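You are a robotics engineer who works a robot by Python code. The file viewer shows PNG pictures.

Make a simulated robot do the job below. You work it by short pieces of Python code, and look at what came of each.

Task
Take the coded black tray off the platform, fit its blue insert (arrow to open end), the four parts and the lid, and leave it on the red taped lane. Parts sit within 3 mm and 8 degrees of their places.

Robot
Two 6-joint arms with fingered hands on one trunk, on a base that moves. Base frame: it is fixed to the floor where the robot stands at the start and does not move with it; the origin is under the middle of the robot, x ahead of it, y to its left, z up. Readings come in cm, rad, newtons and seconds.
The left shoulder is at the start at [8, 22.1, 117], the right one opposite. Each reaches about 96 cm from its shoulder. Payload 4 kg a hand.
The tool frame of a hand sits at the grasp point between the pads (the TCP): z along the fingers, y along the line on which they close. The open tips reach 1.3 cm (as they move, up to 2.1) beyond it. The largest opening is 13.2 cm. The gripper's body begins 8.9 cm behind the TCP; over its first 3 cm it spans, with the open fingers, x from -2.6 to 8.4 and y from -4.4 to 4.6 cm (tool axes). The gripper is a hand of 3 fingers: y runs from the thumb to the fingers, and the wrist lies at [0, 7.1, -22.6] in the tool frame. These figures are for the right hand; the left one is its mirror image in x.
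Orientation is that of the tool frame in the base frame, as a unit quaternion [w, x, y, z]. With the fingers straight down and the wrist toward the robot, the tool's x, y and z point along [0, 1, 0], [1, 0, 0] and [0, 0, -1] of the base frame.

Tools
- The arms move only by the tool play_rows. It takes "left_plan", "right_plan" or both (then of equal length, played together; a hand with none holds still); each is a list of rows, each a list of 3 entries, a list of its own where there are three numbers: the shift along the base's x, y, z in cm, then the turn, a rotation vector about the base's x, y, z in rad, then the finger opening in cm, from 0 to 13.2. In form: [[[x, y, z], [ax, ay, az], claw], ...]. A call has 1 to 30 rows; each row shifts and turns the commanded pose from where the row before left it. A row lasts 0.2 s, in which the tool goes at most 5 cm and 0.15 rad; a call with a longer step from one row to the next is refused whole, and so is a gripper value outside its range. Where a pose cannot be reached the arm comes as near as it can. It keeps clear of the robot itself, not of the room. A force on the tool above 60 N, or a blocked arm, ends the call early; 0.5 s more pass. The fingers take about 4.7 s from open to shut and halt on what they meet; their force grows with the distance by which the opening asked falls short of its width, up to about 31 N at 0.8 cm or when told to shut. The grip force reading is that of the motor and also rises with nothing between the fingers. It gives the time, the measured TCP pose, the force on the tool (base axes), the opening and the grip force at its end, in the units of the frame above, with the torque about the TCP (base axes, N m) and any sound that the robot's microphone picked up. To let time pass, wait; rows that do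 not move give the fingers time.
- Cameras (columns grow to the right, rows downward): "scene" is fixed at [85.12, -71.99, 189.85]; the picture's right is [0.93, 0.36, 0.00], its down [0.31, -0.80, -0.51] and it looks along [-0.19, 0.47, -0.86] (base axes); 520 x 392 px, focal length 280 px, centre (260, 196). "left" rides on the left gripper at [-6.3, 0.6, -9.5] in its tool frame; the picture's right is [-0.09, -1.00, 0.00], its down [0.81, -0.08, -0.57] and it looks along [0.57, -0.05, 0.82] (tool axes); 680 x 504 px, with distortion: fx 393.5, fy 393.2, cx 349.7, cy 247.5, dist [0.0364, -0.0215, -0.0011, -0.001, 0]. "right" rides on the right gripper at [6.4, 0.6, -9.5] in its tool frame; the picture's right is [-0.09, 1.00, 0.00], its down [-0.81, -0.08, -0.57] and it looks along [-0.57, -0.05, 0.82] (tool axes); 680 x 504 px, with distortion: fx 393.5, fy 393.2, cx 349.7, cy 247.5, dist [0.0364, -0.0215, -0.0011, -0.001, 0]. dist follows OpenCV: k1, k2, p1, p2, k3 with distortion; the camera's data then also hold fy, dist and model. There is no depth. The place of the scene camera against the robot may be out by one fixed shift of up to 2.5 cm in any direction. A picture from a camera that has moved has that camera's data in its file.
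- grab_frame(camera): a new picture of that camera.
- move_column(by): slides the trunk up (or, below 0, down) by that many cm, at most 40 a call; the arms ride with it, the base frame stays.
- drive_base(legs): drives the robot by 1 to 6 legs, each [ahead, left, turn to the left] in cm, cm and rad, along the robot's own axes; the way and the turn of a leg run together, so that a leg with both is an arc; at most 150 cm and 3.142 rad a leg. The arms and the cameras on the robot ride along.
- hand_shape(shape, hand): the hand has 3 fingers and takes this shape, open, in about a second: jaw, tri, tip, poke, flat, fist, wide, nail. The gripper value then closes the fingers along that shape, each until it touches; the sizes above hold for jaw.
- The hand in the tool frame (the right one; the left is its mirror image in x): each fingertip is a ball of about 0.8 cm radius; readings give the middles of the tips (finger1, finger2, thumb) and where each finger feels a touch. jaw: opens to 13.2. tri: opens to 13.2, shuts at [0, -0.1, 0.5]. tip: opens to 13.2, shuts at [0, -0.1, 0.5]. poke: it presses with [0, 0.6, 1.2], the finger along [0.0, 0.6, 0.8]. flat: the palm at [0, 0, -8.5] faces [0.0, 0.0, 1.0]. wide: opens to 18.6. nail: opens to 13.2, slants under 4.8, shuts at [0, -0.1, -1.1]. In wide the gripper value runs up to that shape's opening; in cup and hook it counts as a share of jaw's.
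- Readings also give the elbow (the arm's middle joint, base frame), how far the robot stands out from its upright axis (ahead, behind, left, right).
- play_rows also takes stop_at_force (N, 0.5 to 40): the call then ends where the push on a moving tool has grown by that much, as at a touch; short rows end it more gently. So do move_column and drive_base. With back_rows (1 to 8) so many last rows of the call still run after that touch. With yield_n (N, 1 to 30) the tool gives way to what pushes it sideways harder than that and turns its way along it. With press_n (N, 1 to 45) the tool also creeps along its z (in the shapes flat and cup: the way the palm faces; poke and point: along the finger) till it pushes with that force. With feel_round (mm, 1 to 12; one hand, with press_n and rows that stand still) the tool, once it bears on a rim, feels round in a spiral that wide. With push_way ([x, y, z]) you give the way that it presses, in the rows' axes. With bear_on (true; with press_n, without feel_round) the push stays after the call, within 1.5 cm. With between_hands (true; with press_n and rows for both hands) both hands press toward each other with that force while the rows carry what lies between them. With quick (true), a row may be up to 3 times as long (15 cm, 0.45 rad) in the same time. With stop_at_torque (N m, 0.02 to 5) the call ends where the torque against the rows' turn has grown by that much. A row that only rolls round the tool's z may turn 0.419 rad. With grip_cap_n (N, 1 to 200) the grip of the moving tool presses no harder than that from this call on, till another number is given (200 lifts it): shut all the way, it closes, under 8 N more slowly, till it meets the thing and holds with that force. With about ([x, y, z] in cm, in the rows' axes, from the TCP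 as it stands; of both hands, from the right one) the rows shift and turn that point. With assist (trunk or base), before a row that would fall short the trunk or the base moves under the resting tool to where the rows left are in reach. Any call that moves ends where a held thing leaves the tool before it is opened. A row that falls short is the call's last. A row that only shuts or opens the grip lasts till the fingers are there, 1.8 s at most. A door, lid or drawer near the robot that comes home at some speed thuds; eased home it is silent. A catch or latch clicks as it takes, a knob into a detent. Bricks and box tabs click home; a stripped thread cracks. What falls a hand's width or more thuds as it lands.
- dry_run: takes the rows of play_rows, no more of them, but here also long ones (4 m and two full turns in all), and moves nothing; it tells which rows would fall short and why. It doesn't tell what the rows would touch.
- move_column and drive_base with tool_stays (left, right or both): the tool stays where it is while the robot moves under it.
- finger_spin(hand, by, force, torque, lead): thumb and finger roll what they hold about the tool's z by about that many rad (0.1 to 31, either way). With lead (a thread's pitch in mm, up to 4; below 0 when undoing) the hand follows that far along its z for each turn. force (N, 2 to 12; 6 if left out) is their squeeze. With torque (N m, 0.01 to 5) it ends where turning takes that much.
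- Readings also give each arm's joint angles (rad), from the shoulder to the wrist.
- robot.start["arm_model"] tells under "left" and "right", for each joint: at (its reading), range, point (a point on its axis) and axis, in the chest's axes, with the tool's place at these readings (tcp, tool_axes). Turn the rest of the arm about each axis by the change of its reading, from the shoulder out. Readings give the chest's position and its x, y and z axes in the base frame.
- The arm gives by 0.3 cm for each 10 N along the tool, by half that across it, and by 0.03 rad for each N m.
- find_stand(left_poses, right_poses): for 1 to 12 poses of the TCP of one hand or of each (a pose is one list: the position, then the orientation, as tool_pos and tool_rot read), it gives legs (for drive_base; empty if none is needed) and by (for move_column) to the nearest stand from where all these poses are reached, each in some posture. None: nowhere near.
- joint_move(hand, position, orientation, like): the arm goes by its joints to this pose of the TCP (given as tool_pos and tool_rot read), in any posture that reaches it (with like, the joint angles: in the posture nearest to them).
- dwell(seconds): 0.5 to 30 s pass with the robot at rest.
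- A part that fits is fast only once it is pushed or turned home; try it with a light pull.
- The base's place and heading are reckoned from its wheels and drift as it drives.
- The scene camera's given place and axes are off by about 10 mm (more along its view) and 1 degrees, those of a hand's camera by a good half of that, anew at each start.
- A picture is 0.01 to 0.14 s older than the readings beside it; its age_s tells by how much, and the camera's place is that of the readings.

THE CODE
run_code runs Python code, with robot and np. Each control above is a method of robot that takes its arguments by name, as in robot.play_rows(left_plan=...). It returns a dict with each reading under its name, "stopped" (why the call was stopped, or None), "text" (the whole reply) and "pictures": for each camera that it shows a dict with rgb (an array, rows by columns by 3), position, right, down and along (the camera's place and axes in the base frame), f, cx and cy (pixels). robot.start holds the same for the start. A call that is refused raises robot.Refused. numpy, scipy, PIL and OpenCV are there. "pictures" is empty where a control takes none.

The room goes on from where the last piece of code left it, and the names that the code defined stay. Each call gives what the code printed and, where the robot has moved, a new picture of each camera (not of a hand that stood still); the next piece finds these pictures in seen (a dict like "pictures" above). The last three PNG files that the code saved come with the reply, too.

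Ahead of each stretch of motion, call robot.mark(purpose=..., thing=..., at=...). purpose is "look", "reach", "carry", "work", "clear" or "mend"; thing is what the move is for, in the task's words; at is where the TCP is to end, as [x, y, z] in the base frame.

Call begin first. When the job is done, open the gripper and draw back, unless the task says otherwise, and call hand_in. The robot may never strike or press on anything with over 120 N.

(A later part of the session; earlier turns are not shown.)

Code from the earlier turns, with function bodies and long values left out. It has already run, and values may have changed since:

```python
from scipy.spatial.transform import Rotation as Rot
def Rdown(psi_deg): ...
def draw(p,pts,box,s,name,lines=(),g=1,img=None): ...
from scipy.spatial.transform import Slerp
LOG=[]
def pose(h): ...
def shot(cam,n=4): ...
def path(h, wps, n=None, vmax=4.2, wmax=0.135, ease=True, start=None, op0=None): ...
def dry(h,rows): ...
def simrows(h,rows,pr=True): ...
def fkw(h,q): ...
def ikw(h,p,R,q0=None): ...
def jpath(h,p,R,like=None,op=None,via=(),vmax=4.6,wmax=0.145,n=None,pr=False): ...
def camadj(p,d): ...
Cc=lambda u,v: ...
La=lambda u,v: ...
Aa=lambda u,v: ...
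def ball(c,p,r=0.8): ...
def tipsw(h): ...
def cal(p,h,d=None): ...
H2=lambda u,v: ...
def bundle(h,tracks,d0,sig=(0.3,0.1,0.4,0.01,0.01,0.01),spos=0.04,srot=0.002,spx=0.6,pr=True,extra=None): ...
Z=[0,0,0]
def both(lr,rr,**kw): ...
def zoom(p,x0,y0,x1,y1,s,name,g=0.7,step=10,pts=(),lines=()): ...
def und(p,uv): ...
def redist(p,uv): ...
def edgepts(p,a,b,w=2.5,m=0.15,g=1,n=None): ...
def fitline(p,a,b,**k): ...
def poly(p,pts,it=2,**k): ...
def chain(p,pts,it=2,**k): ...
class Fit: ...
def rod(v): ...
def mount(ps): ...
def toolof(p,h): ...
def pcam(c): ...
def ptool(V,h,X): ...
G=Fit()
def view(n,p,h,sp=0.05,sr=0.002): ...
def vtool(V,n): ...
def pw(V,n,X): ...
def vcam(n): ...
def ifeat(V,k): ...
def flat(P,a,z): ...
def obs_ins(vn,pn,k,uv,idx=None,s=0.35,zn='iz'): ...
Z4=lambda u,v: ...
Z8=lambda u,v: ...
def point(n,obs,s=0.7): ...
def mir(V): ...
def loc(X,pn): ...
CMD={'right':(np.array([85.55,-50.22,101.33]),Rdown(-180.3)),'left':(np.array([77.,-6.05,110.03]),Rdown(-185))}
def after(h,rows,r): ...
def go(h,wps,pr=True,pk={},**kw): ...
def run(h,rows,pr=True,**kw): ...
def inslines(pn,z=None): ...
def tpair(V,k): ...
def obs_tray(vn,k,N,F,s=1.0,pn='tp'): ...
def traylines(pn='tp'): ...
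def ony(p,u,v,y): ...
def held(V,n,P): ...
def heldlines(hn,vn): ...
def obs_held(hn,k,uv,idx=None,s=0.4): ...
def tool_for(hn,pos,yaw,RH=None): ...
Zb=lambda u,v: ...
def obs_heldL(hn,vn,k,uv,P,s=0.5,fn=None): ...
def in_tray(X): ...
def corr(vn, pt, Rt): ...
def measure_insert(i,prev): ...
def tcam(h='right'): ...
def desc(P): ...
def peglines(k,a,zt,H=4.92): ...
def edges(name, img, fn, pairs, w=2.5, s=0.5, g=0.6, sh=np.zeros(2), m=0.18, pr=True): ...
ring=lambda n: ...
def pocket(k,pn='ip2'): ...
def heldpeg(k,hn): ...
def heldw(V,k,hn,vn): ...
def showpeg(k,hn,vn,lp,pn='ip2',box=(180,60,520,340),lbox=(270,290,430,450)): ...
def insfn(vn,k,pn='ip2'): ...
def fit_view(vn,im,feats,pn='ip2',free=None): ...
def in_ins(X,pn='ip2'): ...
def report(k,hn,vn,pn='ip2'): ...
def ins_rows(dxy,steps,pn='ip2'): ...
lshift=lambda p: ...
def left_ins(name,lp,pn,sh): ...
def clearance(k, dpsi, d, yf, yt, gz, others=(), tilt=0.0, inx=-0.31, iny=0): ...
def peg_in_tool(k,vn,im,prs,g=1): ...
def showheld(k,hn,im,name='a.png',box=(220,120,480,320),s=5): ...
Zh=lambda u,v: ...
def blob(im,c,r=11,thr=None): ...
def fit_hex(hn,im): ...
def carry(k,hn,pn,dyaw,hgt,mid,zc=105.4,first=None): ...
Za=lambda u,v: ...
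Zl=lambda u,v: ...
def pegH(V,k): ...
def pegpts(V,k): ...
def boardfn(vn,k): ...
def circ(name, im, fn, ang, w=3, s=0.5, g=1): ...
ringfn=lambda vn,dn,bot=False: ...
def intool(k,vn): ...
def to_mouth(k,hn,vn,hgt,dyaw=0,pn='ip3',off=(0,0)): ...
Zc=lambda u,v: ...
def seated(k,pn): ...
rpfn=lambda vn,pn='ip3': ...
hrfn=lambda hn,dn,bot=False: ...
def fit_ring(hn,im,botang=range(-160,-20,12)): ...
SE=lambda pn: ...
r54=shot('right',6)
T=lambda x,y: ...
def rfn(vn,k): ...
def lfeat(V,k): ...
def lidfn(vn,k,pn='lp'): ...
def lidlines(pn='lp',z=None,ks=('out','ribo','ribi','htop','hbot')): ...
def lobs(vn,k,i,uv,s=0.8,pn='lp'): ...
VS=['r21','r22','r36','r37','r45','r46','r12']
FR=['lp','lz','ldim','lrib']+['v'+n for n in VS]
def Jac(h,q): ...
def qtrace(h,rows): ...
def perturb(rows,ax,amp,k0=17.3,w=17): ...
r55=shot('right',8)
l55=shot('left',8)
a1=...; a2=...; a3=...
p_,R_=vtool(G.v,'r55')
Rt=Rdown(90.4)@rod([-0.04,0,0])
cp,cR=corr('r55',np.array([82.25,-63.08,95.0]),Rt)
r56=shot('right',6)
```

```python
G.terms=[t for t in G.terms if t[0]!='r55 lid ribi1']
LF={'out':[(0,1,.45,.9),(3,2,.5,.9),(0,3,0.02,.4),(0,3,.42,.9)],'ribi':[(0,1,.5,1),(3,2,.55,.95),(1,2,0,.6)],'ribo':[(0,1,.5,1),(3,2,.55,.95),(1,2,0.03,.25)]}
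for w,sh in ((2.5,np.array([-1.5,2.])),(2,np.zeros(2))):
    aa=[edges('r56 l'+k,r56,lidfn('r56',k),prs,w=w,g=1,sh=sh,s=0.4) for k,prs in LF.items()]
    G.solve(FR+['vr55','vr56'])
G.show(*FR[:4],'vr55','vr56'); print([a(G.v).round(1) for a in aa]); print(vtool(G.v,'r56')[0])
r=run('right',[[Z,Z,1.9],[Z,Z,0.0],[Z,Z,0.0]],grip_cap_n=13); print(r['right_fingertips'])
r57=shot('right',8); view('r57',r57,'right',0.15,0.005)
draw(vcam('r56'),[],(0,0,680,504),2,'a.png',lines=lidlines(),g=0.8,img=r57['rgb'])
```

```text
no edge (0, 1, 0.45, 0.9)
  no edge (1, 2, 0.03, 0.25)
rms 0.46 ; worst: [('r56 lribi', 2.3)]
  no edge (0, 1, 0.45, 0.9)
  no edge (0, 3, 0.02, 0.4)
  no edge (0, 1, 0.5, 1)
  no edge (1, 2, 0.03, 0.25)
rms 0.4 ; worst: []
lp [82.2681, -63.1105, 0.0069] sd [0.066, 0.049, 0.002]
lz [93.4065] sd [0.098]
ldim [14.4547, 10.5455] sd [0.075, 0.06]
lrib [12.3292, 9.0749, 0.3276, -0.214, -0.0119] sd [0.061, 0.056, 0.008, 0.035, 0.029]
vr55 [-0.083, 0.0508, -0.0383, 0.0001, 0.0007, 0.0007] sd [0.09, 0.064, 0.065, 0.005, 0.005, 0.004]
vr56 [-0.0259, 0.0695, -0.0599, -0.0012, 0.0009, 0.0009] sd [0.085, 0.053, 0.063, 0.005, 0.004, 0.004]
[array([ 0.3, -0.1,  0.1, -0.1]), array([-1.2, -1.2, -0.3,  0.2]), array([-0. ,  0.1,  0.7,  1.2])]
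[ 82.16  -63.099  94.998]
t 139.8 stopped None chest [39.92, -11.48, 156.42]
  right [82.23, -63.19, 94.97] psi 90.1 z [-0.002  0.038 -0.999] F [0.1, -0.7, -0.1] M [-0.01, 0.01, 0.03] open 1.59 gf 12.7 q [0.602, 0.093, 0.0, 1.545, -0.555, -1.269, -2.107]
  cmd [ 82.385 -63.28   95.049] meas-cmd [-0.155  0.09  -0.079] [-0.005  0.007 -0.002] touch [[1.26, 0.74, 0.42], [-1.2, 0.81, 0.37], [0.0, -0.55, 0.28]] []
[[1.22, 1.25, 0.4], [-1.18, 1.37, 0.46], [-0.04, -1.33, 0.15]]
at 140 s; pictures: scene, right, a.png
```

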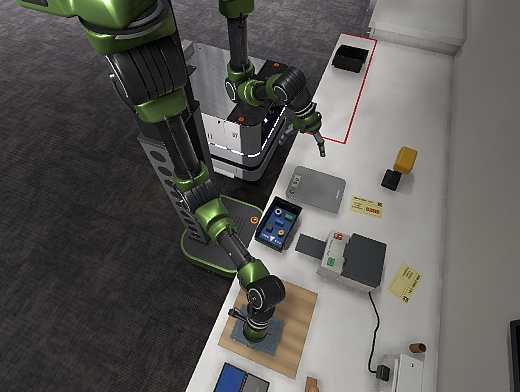

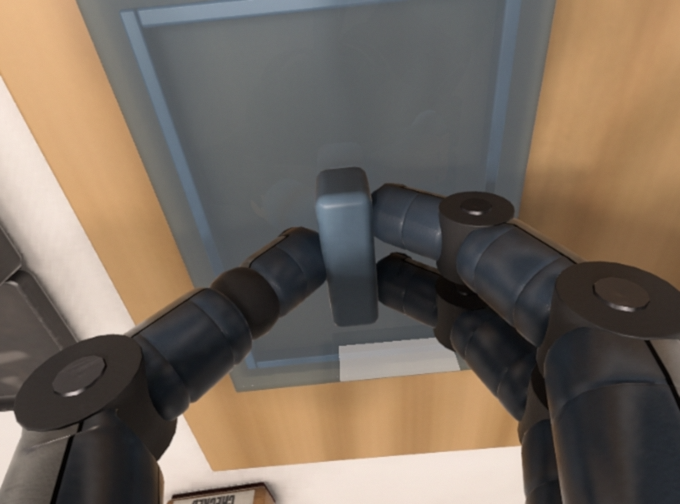

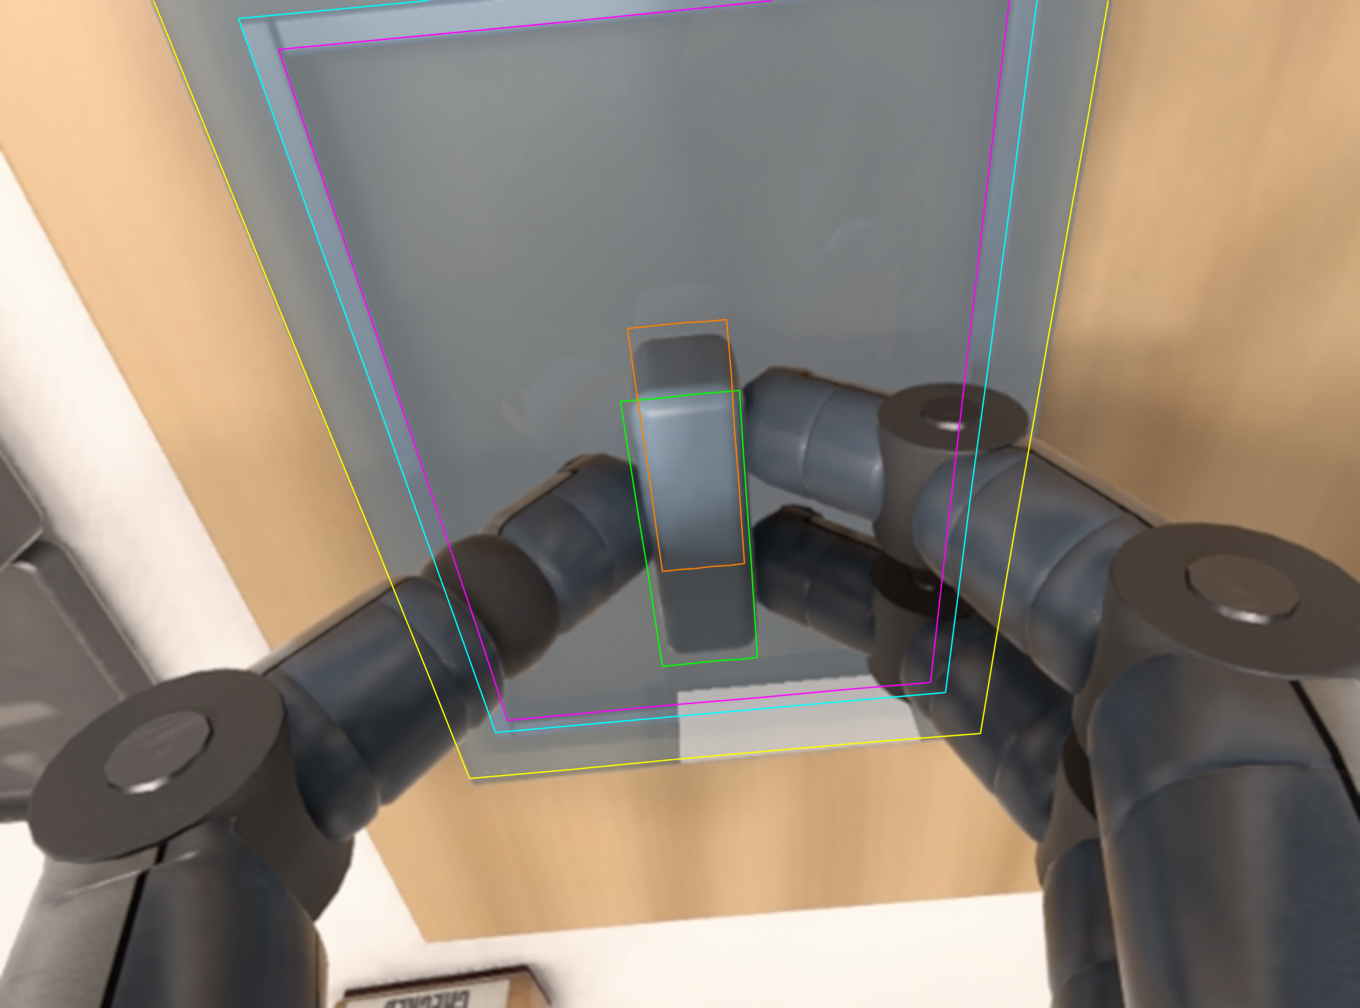

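```python
G.var('tp2',[76.98,-27.42,1.455],[.3,.3,.02])
G.var('rim',[8.19,-6.86,5.5,99.5,0.2],[.1,.15,.08,.15,.06])   # back outer x, front x, half-width, top z, thickness
G.var('led',[7.08,-6.55,4.72,98.65],[.15,.2,.1,.2])
def tfeat(V,k):
    r=V['rim']; l=V['led']
    if k=='ro': b,f_,w,z=r[:4]
    if k=='ri': b,f_,w,z=r[0]-r[4],r[1],r[2]-r[4],r[3]
    if k=='rb': b,f_,w,z=r[0]-r[4],l[1],r[2]-r[4],l[3]
    if k=='rob': b,f_,w,z=r[0],l[1],r[2],l[3]-r[4]
    if k=='li': b,f_,w,z=l
    return np.array([[f_,w,z],[b,w,z],[b,-w,z],[f_,-w,z]])   # 0,1 near side (-x base), 2,3 far side
def trfn(vn,k,pn='tp2'): return lambda V:pw(V,vn,flat(tfeat(V,k),V[pn],0))
def trl(pn='tp2',ks=('ro','ri','rb','li','rob')): return [flat(tfeat(G.v,k),G.v[pn],0) for k in ks]
draw(vcam('r54'),[],(140,150,480,340),4,'a.png',lines=trl(ks=('ro','ri','rb','li')),g=0.5)
draw(vcam('r54'),[],(420,0,680,130),5,'b.png',lines=trl(ks=('ro','ri','rb','li')),g=0.6)
draw(vcam('r44'),[],(130,30,680,380),2.5,'c.png',lines=trl(),g=0.5)
```

```text
at 140 s; pictures: a.png, b.png, c.png
```

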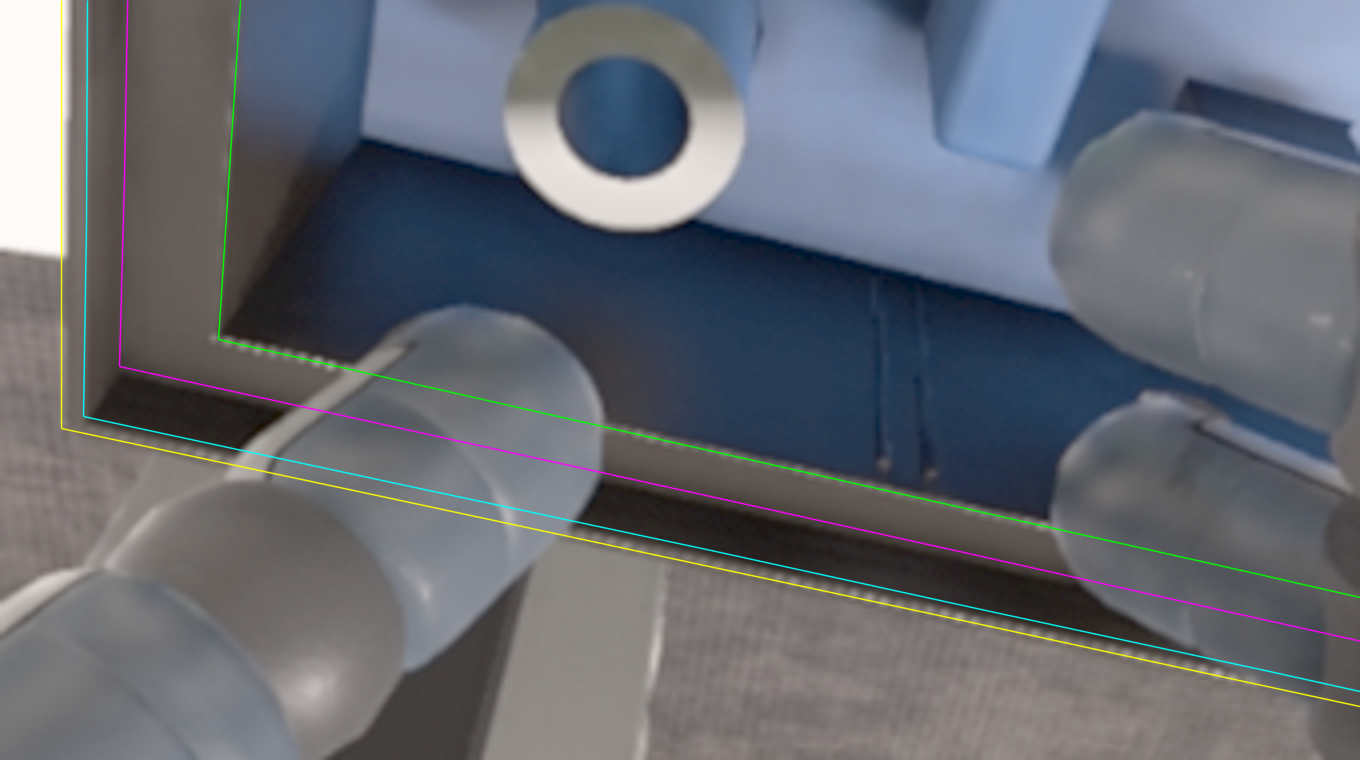

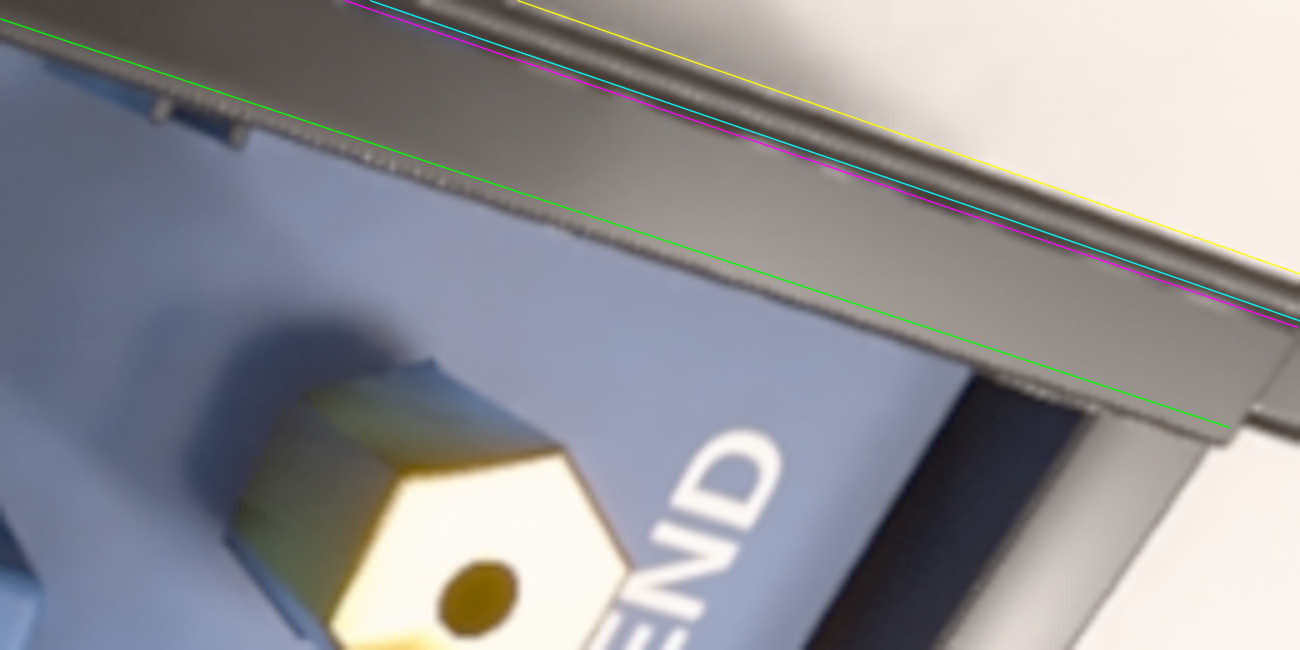

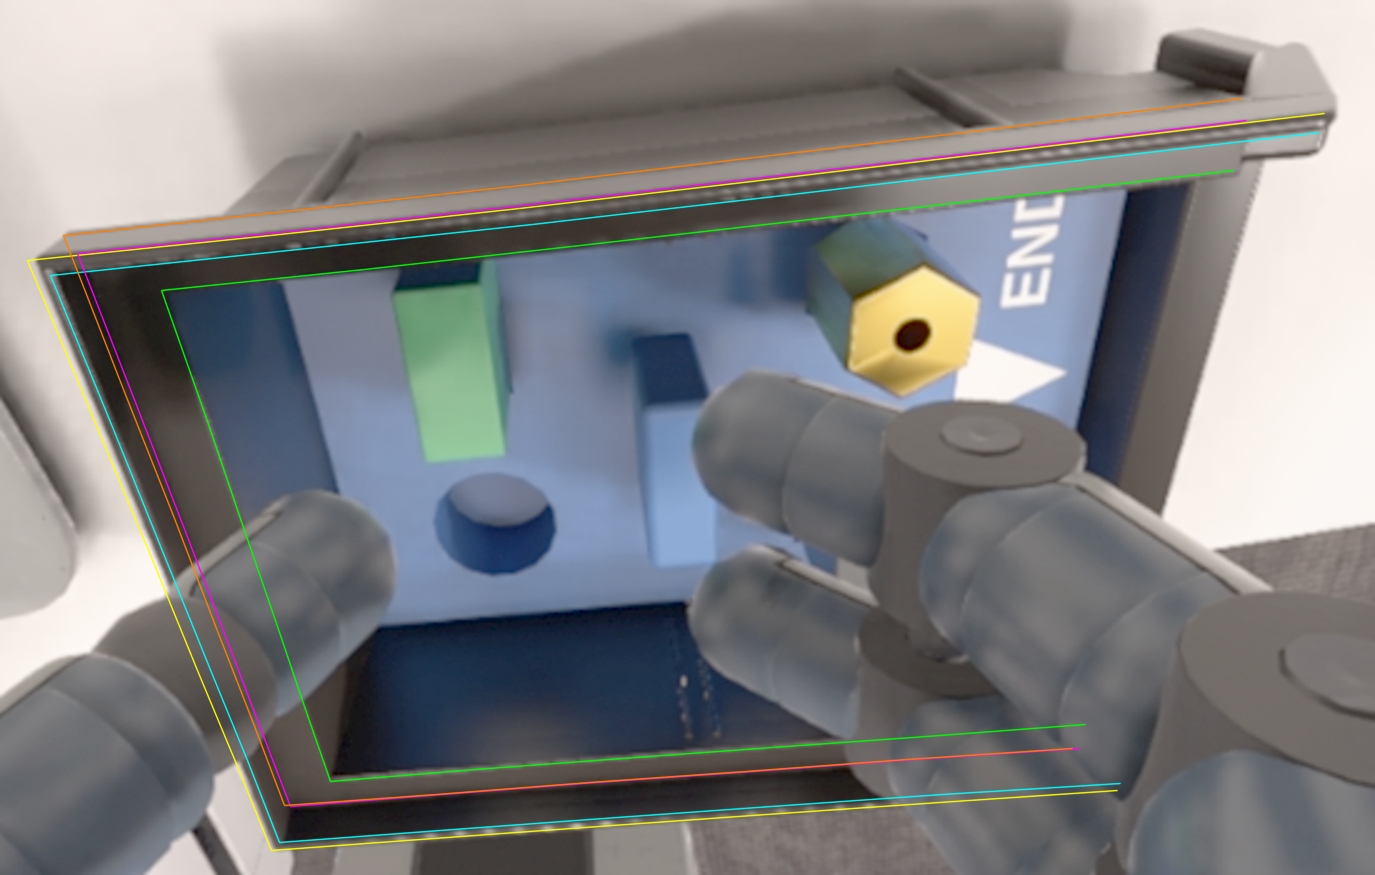

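```python
def ZP(x0,y0,s): return lambda x,y:np.array([(x+.5)/s+x0-.5,(y+.5)/s+y0-.5])
def tobs(vn,k,i,uv,s=0.8,pn='tp2'):
    fn=trfn(vn,k,pn); uv=np.array(uv,float); G.add(f'{vn} tr {k}{i}',lambda V:(fn(V)[i]-uv)/s)
def lineobs(name,fn,i,j,uvs,s=0.7):
    Q=np.array(uvs,float)
    def f_(V):
        u=fn(V); t=u[j]-u[i]; t=t/np.linalg.norm(t); d=Q-u[i]; return (d[:,1]*t[0]-d[:,0]*t[1])/s
    G.add(name,f_); return f_
A_=ZP(140,150,4); B_=ZP(420,0,5); C_=ZP(270,215,7)
tobs('r54','ro',1,A_(65,426),1.0); tobs('r54','rb',1,A_(122,378)); tobs('r54','li',1,A_(218,336)); tobs('r54','li',3,B_(1227,448))
lineobs('r54 liN',trfn('r54','li'),0,1,[A_(650,432),A_(1000,510)]); lineobs('r54 liF',trfn('r54','li'),2,3,[B_(300,153),B_(800,314)],1.2)
lineobs('r54 roN',trfn('r54','ro'),0,1,[A_(720,568),A_(1200,674)]); lineobs('r54 roF',trfn('r54','ro'),2,3,[B_(800,113),B_(1200,254)],1.2)
lineobs('r54 rbN',trfn('r54','rb'),0,1,[A_(650,487),A_(1050,574)])
edges('r54 roB',r54,trfn('r54','ro'),[(1,2,.15,.5)],w=2.5,g=1,s=0.7)
# left view: landmarks of the parts, and the tray
uvA=C_(671,898); uvB=C_(401,500)
G.add('l55 hex',lambda V:(pw(V,'l55',V['Phexin'])[0]-uvA)/0.6); G.add('l55 ring',lambda V:(pw(V,'l55',V['ringtop'])[0]-uvB)/0.6)
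uvC=np.array([C_(571,832),C_(499,921),C_(446,826)]); G.add('l55 arrow',lambda V:(insfn('l55','arrow','ip3')(V)-uvC)/0.9)
tobs('l55','ro',1,C_(130,328),1.0); tobs('l55','ro',2,C_(1058,408),1.0); tobs('l55','rob',1,C_(139,279)); tobs('l55','rob',2,C_(1047,355)); tobs('l55','li',0,C_(159,1127),1.0); tobs('l55','li',3,C_(803,1166),1.0)
TF=['tp2','rim','led','vl55']
G.solve(TF); 
e1=edges('l55 ro',l55,trfn('l55','ro'),[(1,0,0,.6),(2,3,0,1)],w=2.5,g=1,s=0.5)
G.solve(TF); G.show(*TF); print(e1(G.v))
draw(vcam('l55'),[],(270,215,440,400),7,'a.png',lines=trl()+SE('ip3'),g=0.5)
```

```text
rms 1.05 ; worst: [('l55 tr li0', 4.4), ('l55 tr li3', 4.4)]
rms 1.03 ; worst: [('l55 tr li0', 4.6), ('l55 tr li3', 4.4)]
tp2 [76.9071, -27.4262, 1.4579] sd [0.022, 0.078, 0.003]
rim [8.2001, -6.8615, 5.5047, 99.3981, 0.1896] sd [0.078, 0.15, 0.026, 0.053, 0.03]
led [7.1266, -6.6875, 4.6386, 98.5946] sd [0.082, 0.098, 0.027, 0.061]
vl55 [-0.1016, -0.1458, -0.0706, 0.0041, 0.0049, -0.0004] sd [0.126, 0.136, 0.132, 0.005, 0.006, 0.004]
[0.022 0.333 0.01  0.572]
at 140 s; pictures: a.png
```

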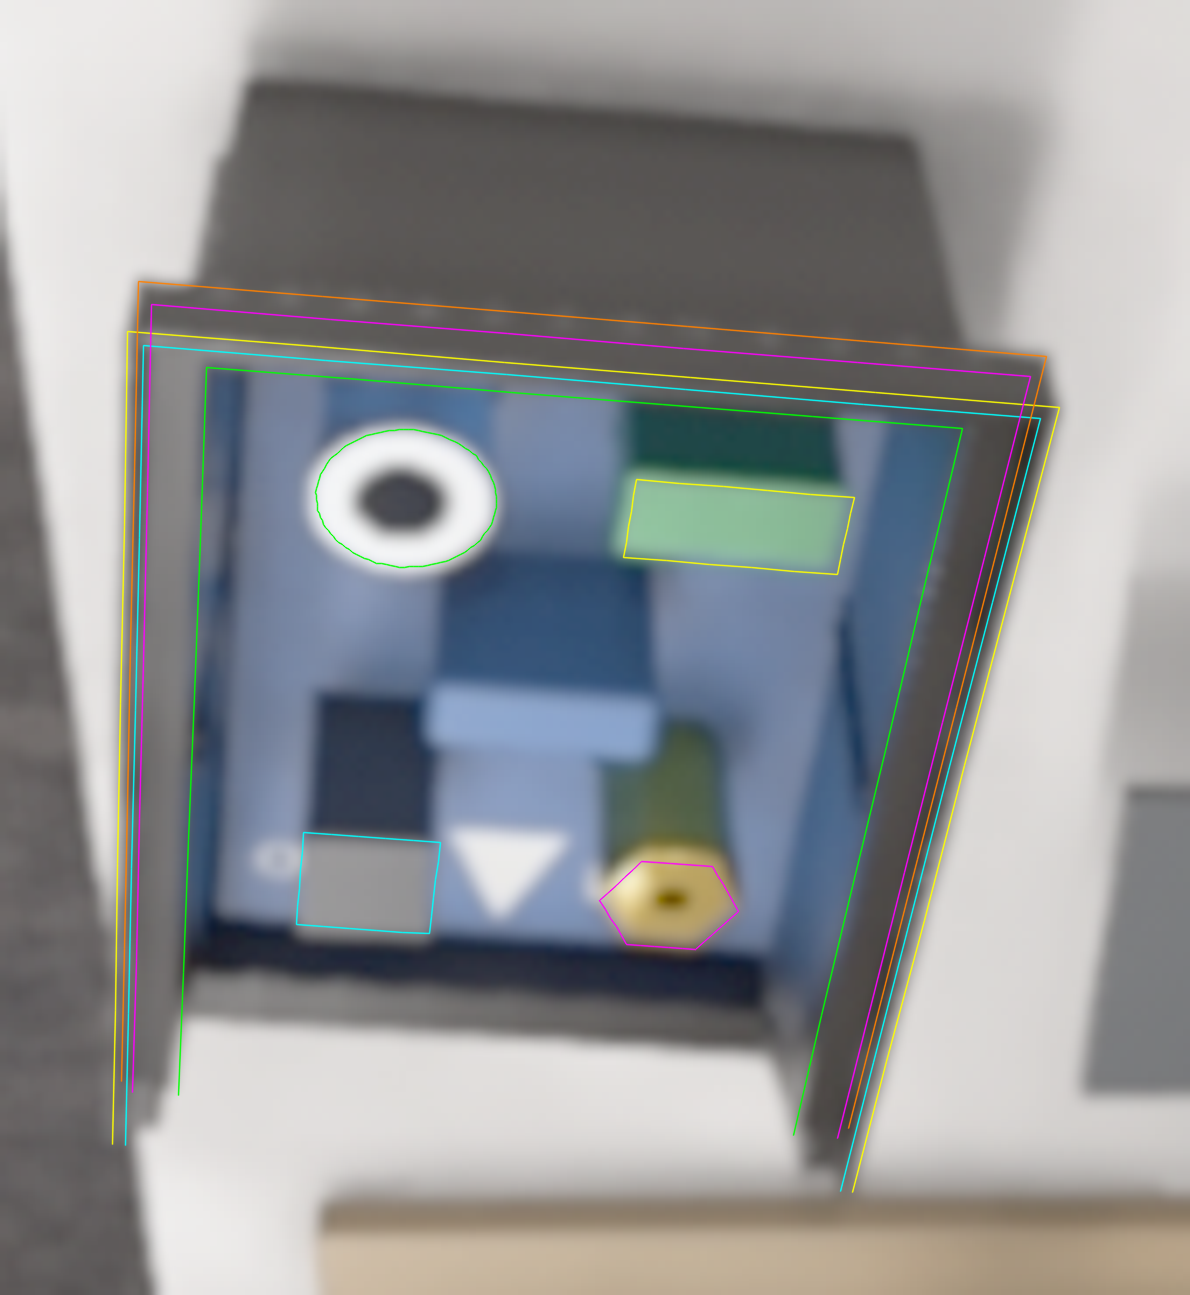

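```python
G.terms=[t for t in G.terms if t[0] not in('l55 tr li0','l55 tr li3')]
G.solve(TF); G.show(*TF)
RHL=Rdown(90).T
p_,R_=vtool(G.v,'r56')
G.var('hl',np.r_[R_.T@(np.r_[G.v['lp'][:2],G.v['lz']]-p_),Rot.from_matrix(R_.T@rod([0,0,G.v['lp'][2]])@RHL.T).as_rotvec()],[.2,.2,.1,.03,.03,.03]); print(G.v['hl'])
def heldl(V,n,P): a=V[n]; return P@(rod(a[3:])@RHL).T+a[:3]
def hlfn(hn,k): return lambda V:ptool(V,'right',heldl(V,hn,lfeat(V,k)))
LF={'out':[(0,1,.55,.92),(3,2,.55,.9),(0,3,0.02,.4),(0,3,.42,.85),(0,1,0.01,.2)],'ribi':[(0,1,.55,1),(3,2,.6,.95),(1,2,0,.6)],'ribo':[(0,1,.55,1),(3,2,.6,.95)]}
def fit_hl(hn,im,LF=LF):
    for w in (4,2.5):
        aa=[edges(hn+' l'+k,im,hlfn(hn,k),prs,w=w,g=1,s=0.4,pr=w<3) for k,prs in LF.items()]; G.solve([hn],w<3)
    G.show(hn); print([a(G.v).round(1) for a in aa])
fit_hl('hl',r57)
def lid_target(x,z,y=0): return flat(np.array([[x,y,0]]),G.v['tp2'],z)[0]
pt,Rt=tool_for('hl',lid_target(0.55,101.1),G.v['tp2'][2],RHL); print(pt,Rt[:,2],np.degrees(np.arctan2(Rt[1,1],Rt[0,1])))
cp,cR=corr('r56',pt,Rt); p0,R0=CMD['right']
Sl=Slerp([0,1],Rot.from_matrix(np.array([R0,cR])))
wps=[(p0+[0,0,2.0],None,0.0),(p0+[-0.5,4,7.0],Sl(0.12).as_matrix(),0.0),(np.array([79,-43,105.0]),Sl(0.62).as_matrix(),0.0),(cp+[0,-3,1.6],Sl(0.96).as_matrix(),0.0),(cp,cR,0.0)]
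rows=path('right',wps,start=CMD['right'],vmax=2.6,wmax=0.1); print(len(rows)); simrows('right',rows); print(robot.dry_run(right_plan=rows)['text'].split('\n')[0])
print((p0+np.cumsum([r_[0] for r_ in rows],0)).round(1))
```

```text
rms 0.51 ; worst: []
tp2 [76.8998, -27.4211, 1.4577] sd [0.022, 0.078, 0.003]
rim [8.2022, -6.8624, 5.5179, 99.3803, 0.1858] sd [0.078, 0.15, 0.025, 0.052, 0.03]
led [7.1294, -6.701, 4.6468, 98.5643] sd [0.082, 0.098, 0.027, 0.061]
vl55 [-0.0912, -0.0161, -0.0499, 0.0005, 0.0058, -0.0005] sd [0.127, 0.129, 0.13, 0.004, 0.006, 0.004]
[-0.107 -0.074  1.59   0.039  0.001 -0.001]
rms 1.18 ; worst: [('hl lout', 4.3), ('hl lribi', 2.3)]
hl [-0.114, 0.0001, 1.5192, 0.0477, 0.0008, -0.007] sd [0.008, 0.011, 0.007, 0.004, 0.001, 0.002]
[array([-0.3, -0.2,  0.2,  0.2,  0.3,  0.5, -0.7,  0.1, -1.1,  4.3]), array([-0.6, -1.1, -2.3, -1.1, -0.9,  0.7]), array([0.8, 1.6, 0.7, 1.2])]
[ 77.02  -26.998 102.617] [-0.047  0.006 -0.999] 173.1198191177928
18
margins [0.71, 0.68, 0.63, 0.6, 0.61, 0.55, 0.49, 0.43, 0.38, 0.34, 0.31, 0.28, 0.27, 0.26, 0.25, 0.24, 0.27, 0.29] q end [-0.3  -0.35  2.19 -0.27 -1.25 -2.71] elbow [ 39. -36. 120.]
every row is in reach
[[ 82.4 -63.3  96. ]
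 [ 82.4 -63.2  97.8]
 [ 82.2 -61.6 100.3]
 [ 81.9 -59.4 102. ]
 [ 81.6 -57.4 102.8]
 [ 81.2 -55.2 103.4]
 [ 80.8 -52.9 104. ]
 [ 80.3 -50.5 104.4]
 [ 79.9 -48.  104.7]
 [ 79.4 -45.5 104.9]
 [ 79.  -43.  105. ]
 [ 78.6 -40.4 105. ]
 [ 78.1 -37.7 104.9]
 [ 77.6 -34.9 104.7]
 [ 77.3 -32.2 104.5]
 [ 77.2 -29.7 104.1]
 [ 77.2 -28.  103.2]
 [ 77.2 -27.2 102.7]]
at 140 s; pictures: scene
```

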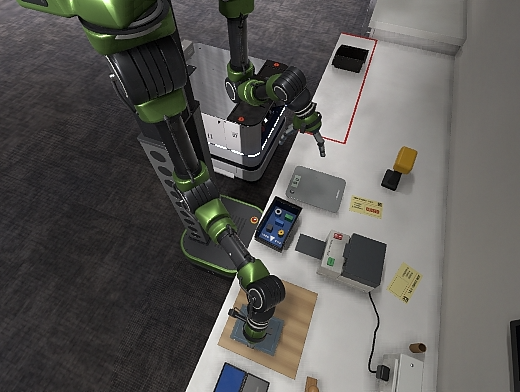

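```python
robot.mark(purpose='carry',thing='lid',at=[77.0,-26.9,100.4])
r=run('right',rows); print(r['right_fingertips'])
r58=shot('right',10); l58=shot('left',10); view('r58',r58,'right',0.15,0.005); view('l58',l58,'left',0.2,0.01)
def hll(hn,vn,ks=('out','ribo')):
    p,R=vtool(G.v,vn); L=[heldl(G.v,hn,lfeat(G.v,k))@R.T+p for k in ks]; return [np.r_[a,a[:1]] for a in L]
draw(vcam('r58'),[],(0,0,680,504),2,'a.png',lines=hll('hl','r58')+trl(ks=('ro','li')),g=0.6)
draw(vcam('l55'),[],(260,215,460,440),6,'b.png',lines=hll('hl','r58',('out',))+trl(ks=('ro',)),g=0.55,img=l58['rgb'])
```

```text
t 144.1 stopped None chest [39.76, -11.29, 156.54]
  right [77.15, -27.06, 102.6] psi 173.1 z [-0.052  0.007 -0.999] F [-0.1, -0.8, -0.2] M [0.02, -0.02, -0.01] open 1.49 gf 13.2 q [-0.291, -0.353, 0.0, 2.197, -0.258, -1.25, -2.721]
  cmd [ 77.246 -27.178 102.668] meas-cmd [-0.096  0.118 -0.068] [-0.003  0.001  0.002] touch [[1.1, 0.79, 0.45], [-1.18, 0.68, 0.41], [-0.02, -0.75, 0.32]] []
[[1.22, 1.25, 0.4], [-1.3, 1.26, 0.39], [-0.05, -1.32, 0.33]]
at 144 s; pictures: scene, right, a.png, b.png
```

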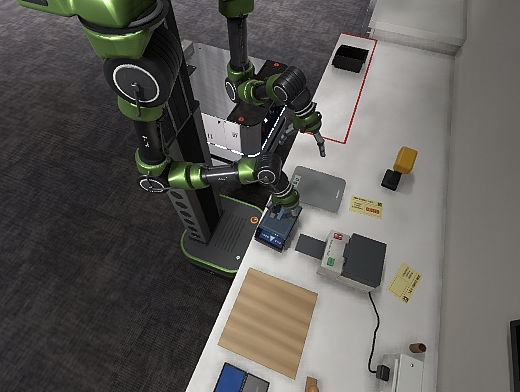

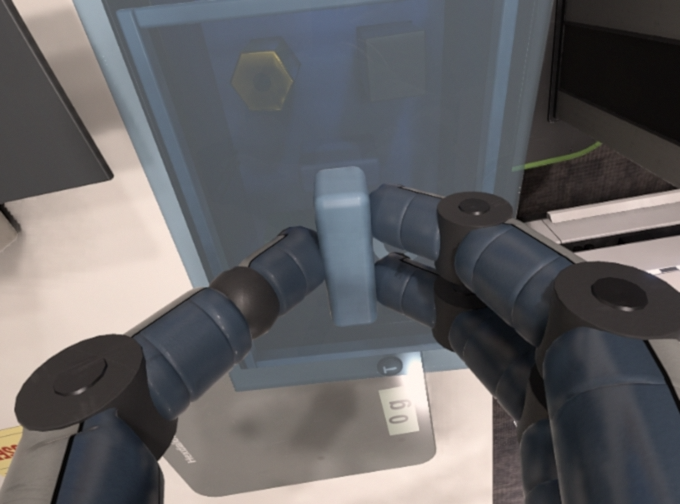

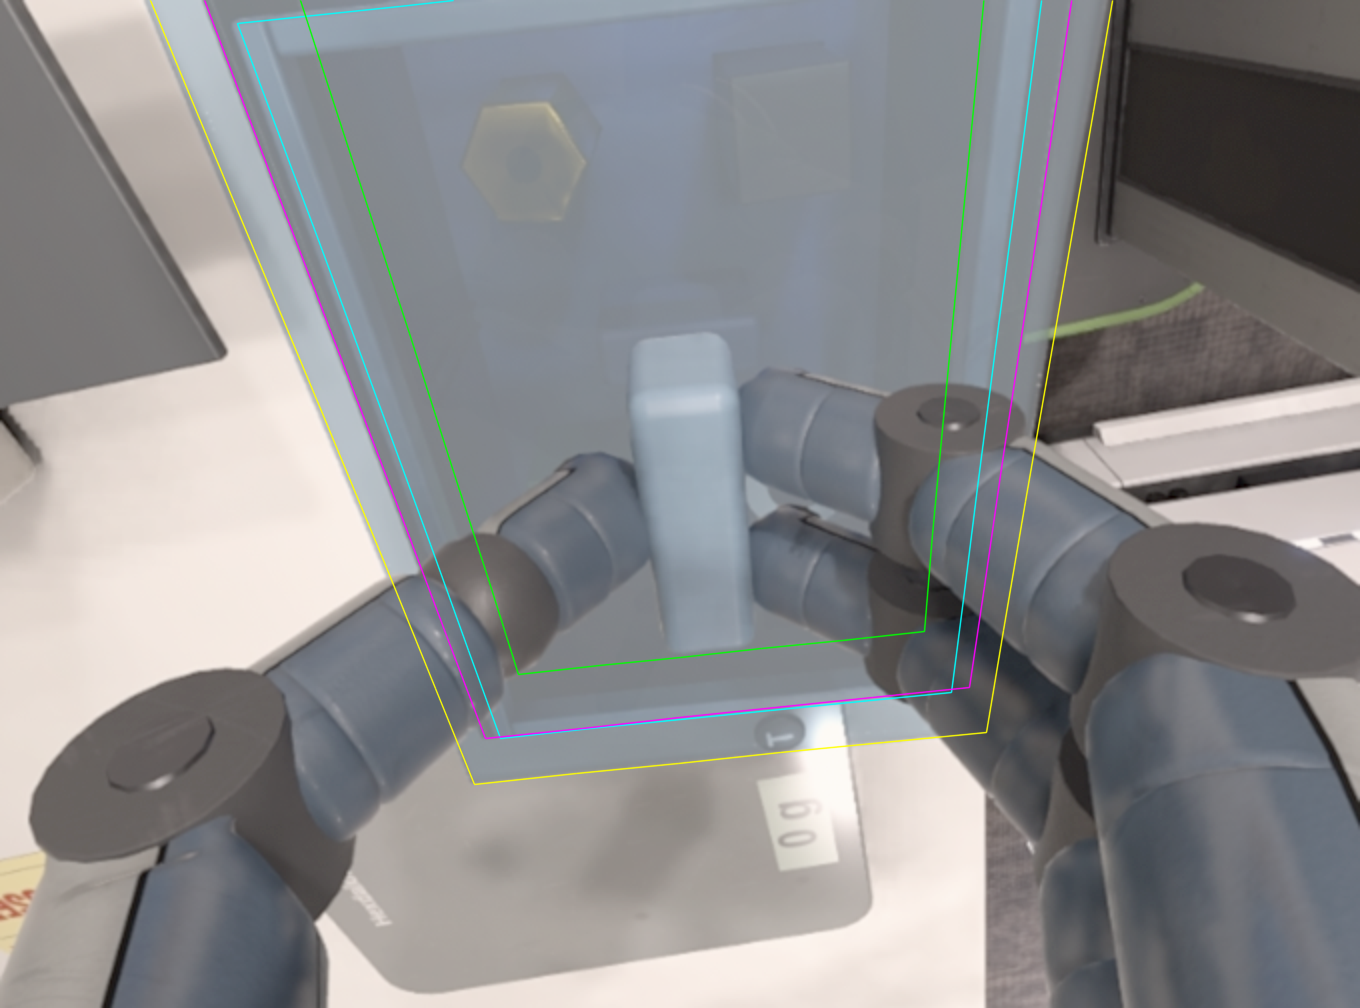

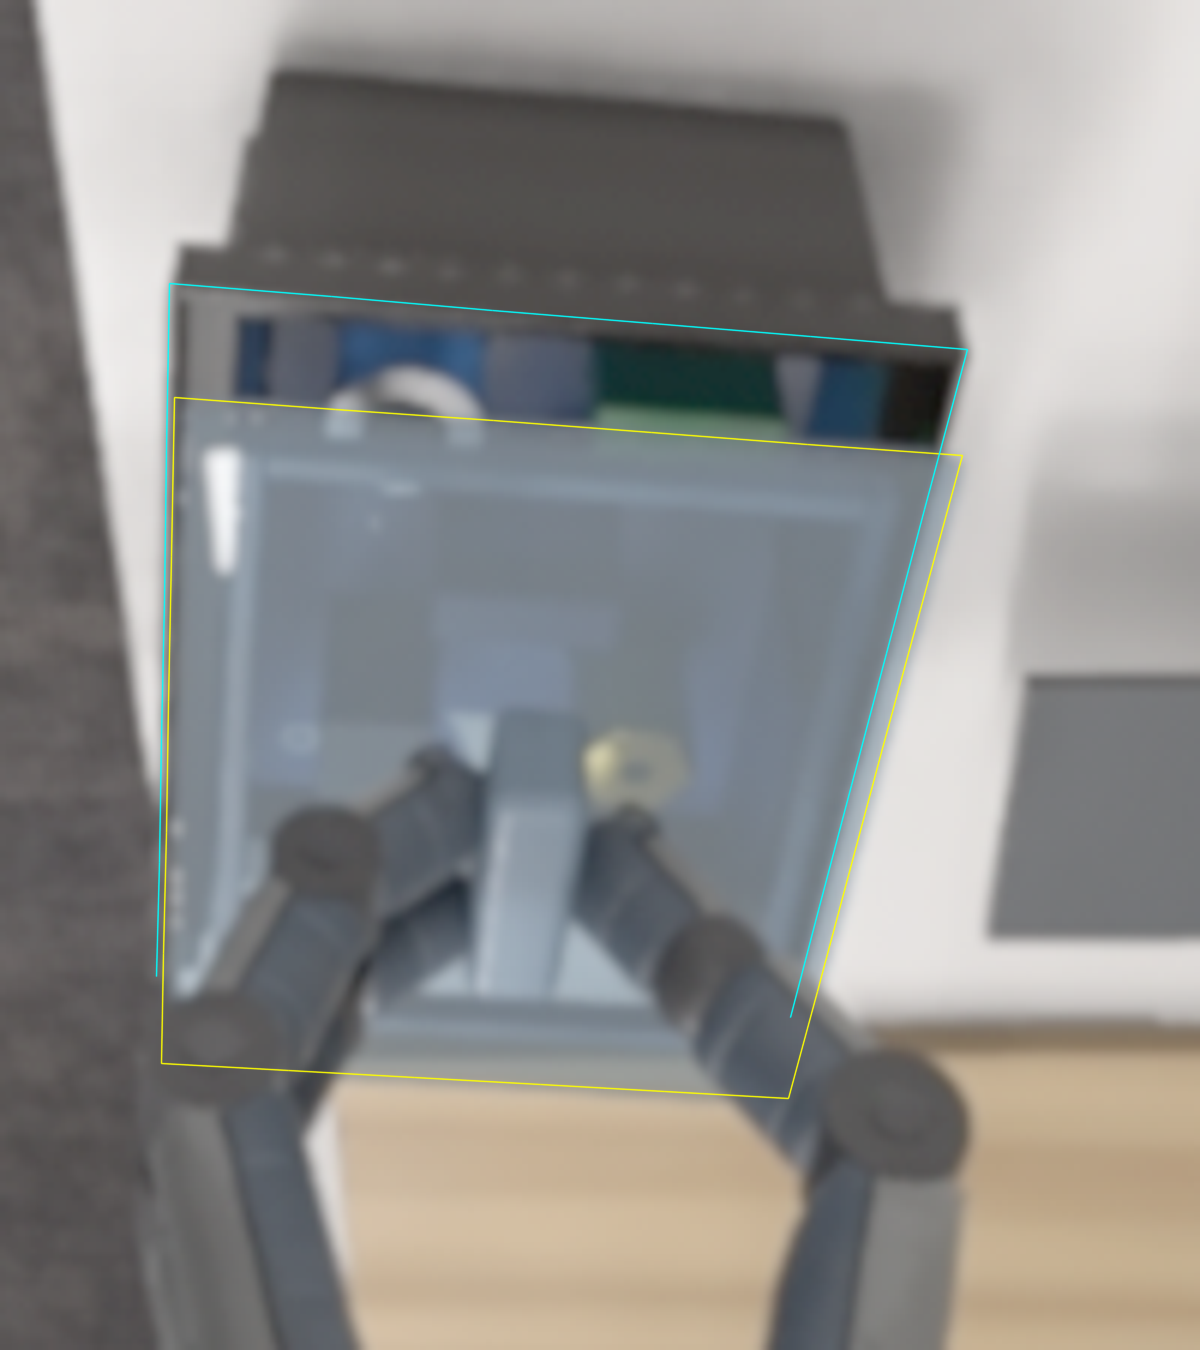

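```python
def stretch(im,lo,hi): return np.clip((im.astype(float)-lo)/(hi-lo)*255,0,255).astype(np.uint8)
print(r58['rgb'][100,120:200:4,1], r58['rgb'][100,470:545:3,1])
en=stretch(r58['rgb'],50,130)
draw(vcam('r58'),[G.v['Phexin']],(60,0,320,300),4.5,'a.png',lines=[],g=1,img=en)
draw(vcam('r58'),[],(400,0,580,230),6,'b.png',lines=[],g=1,img=en)
draw(vcam('r58'),[],(215,300,490,410),5,'c.png',lines=hll('hl','r58')+trl(ks=('ro','li')),g=1,img=stretch(r58['rgb'],50,160))
```

```text
[124 138 149 151 152  91  91  97 112 111 112  97  95  91  90  90  90  90  90  91] [ 94  94  95  94  94  98  99 102 116 116 115 114  93  92  92  92  96  95  99  97  94  84  57  45  44]
at 144 s; pictures: a.png, b.png, c.png
```

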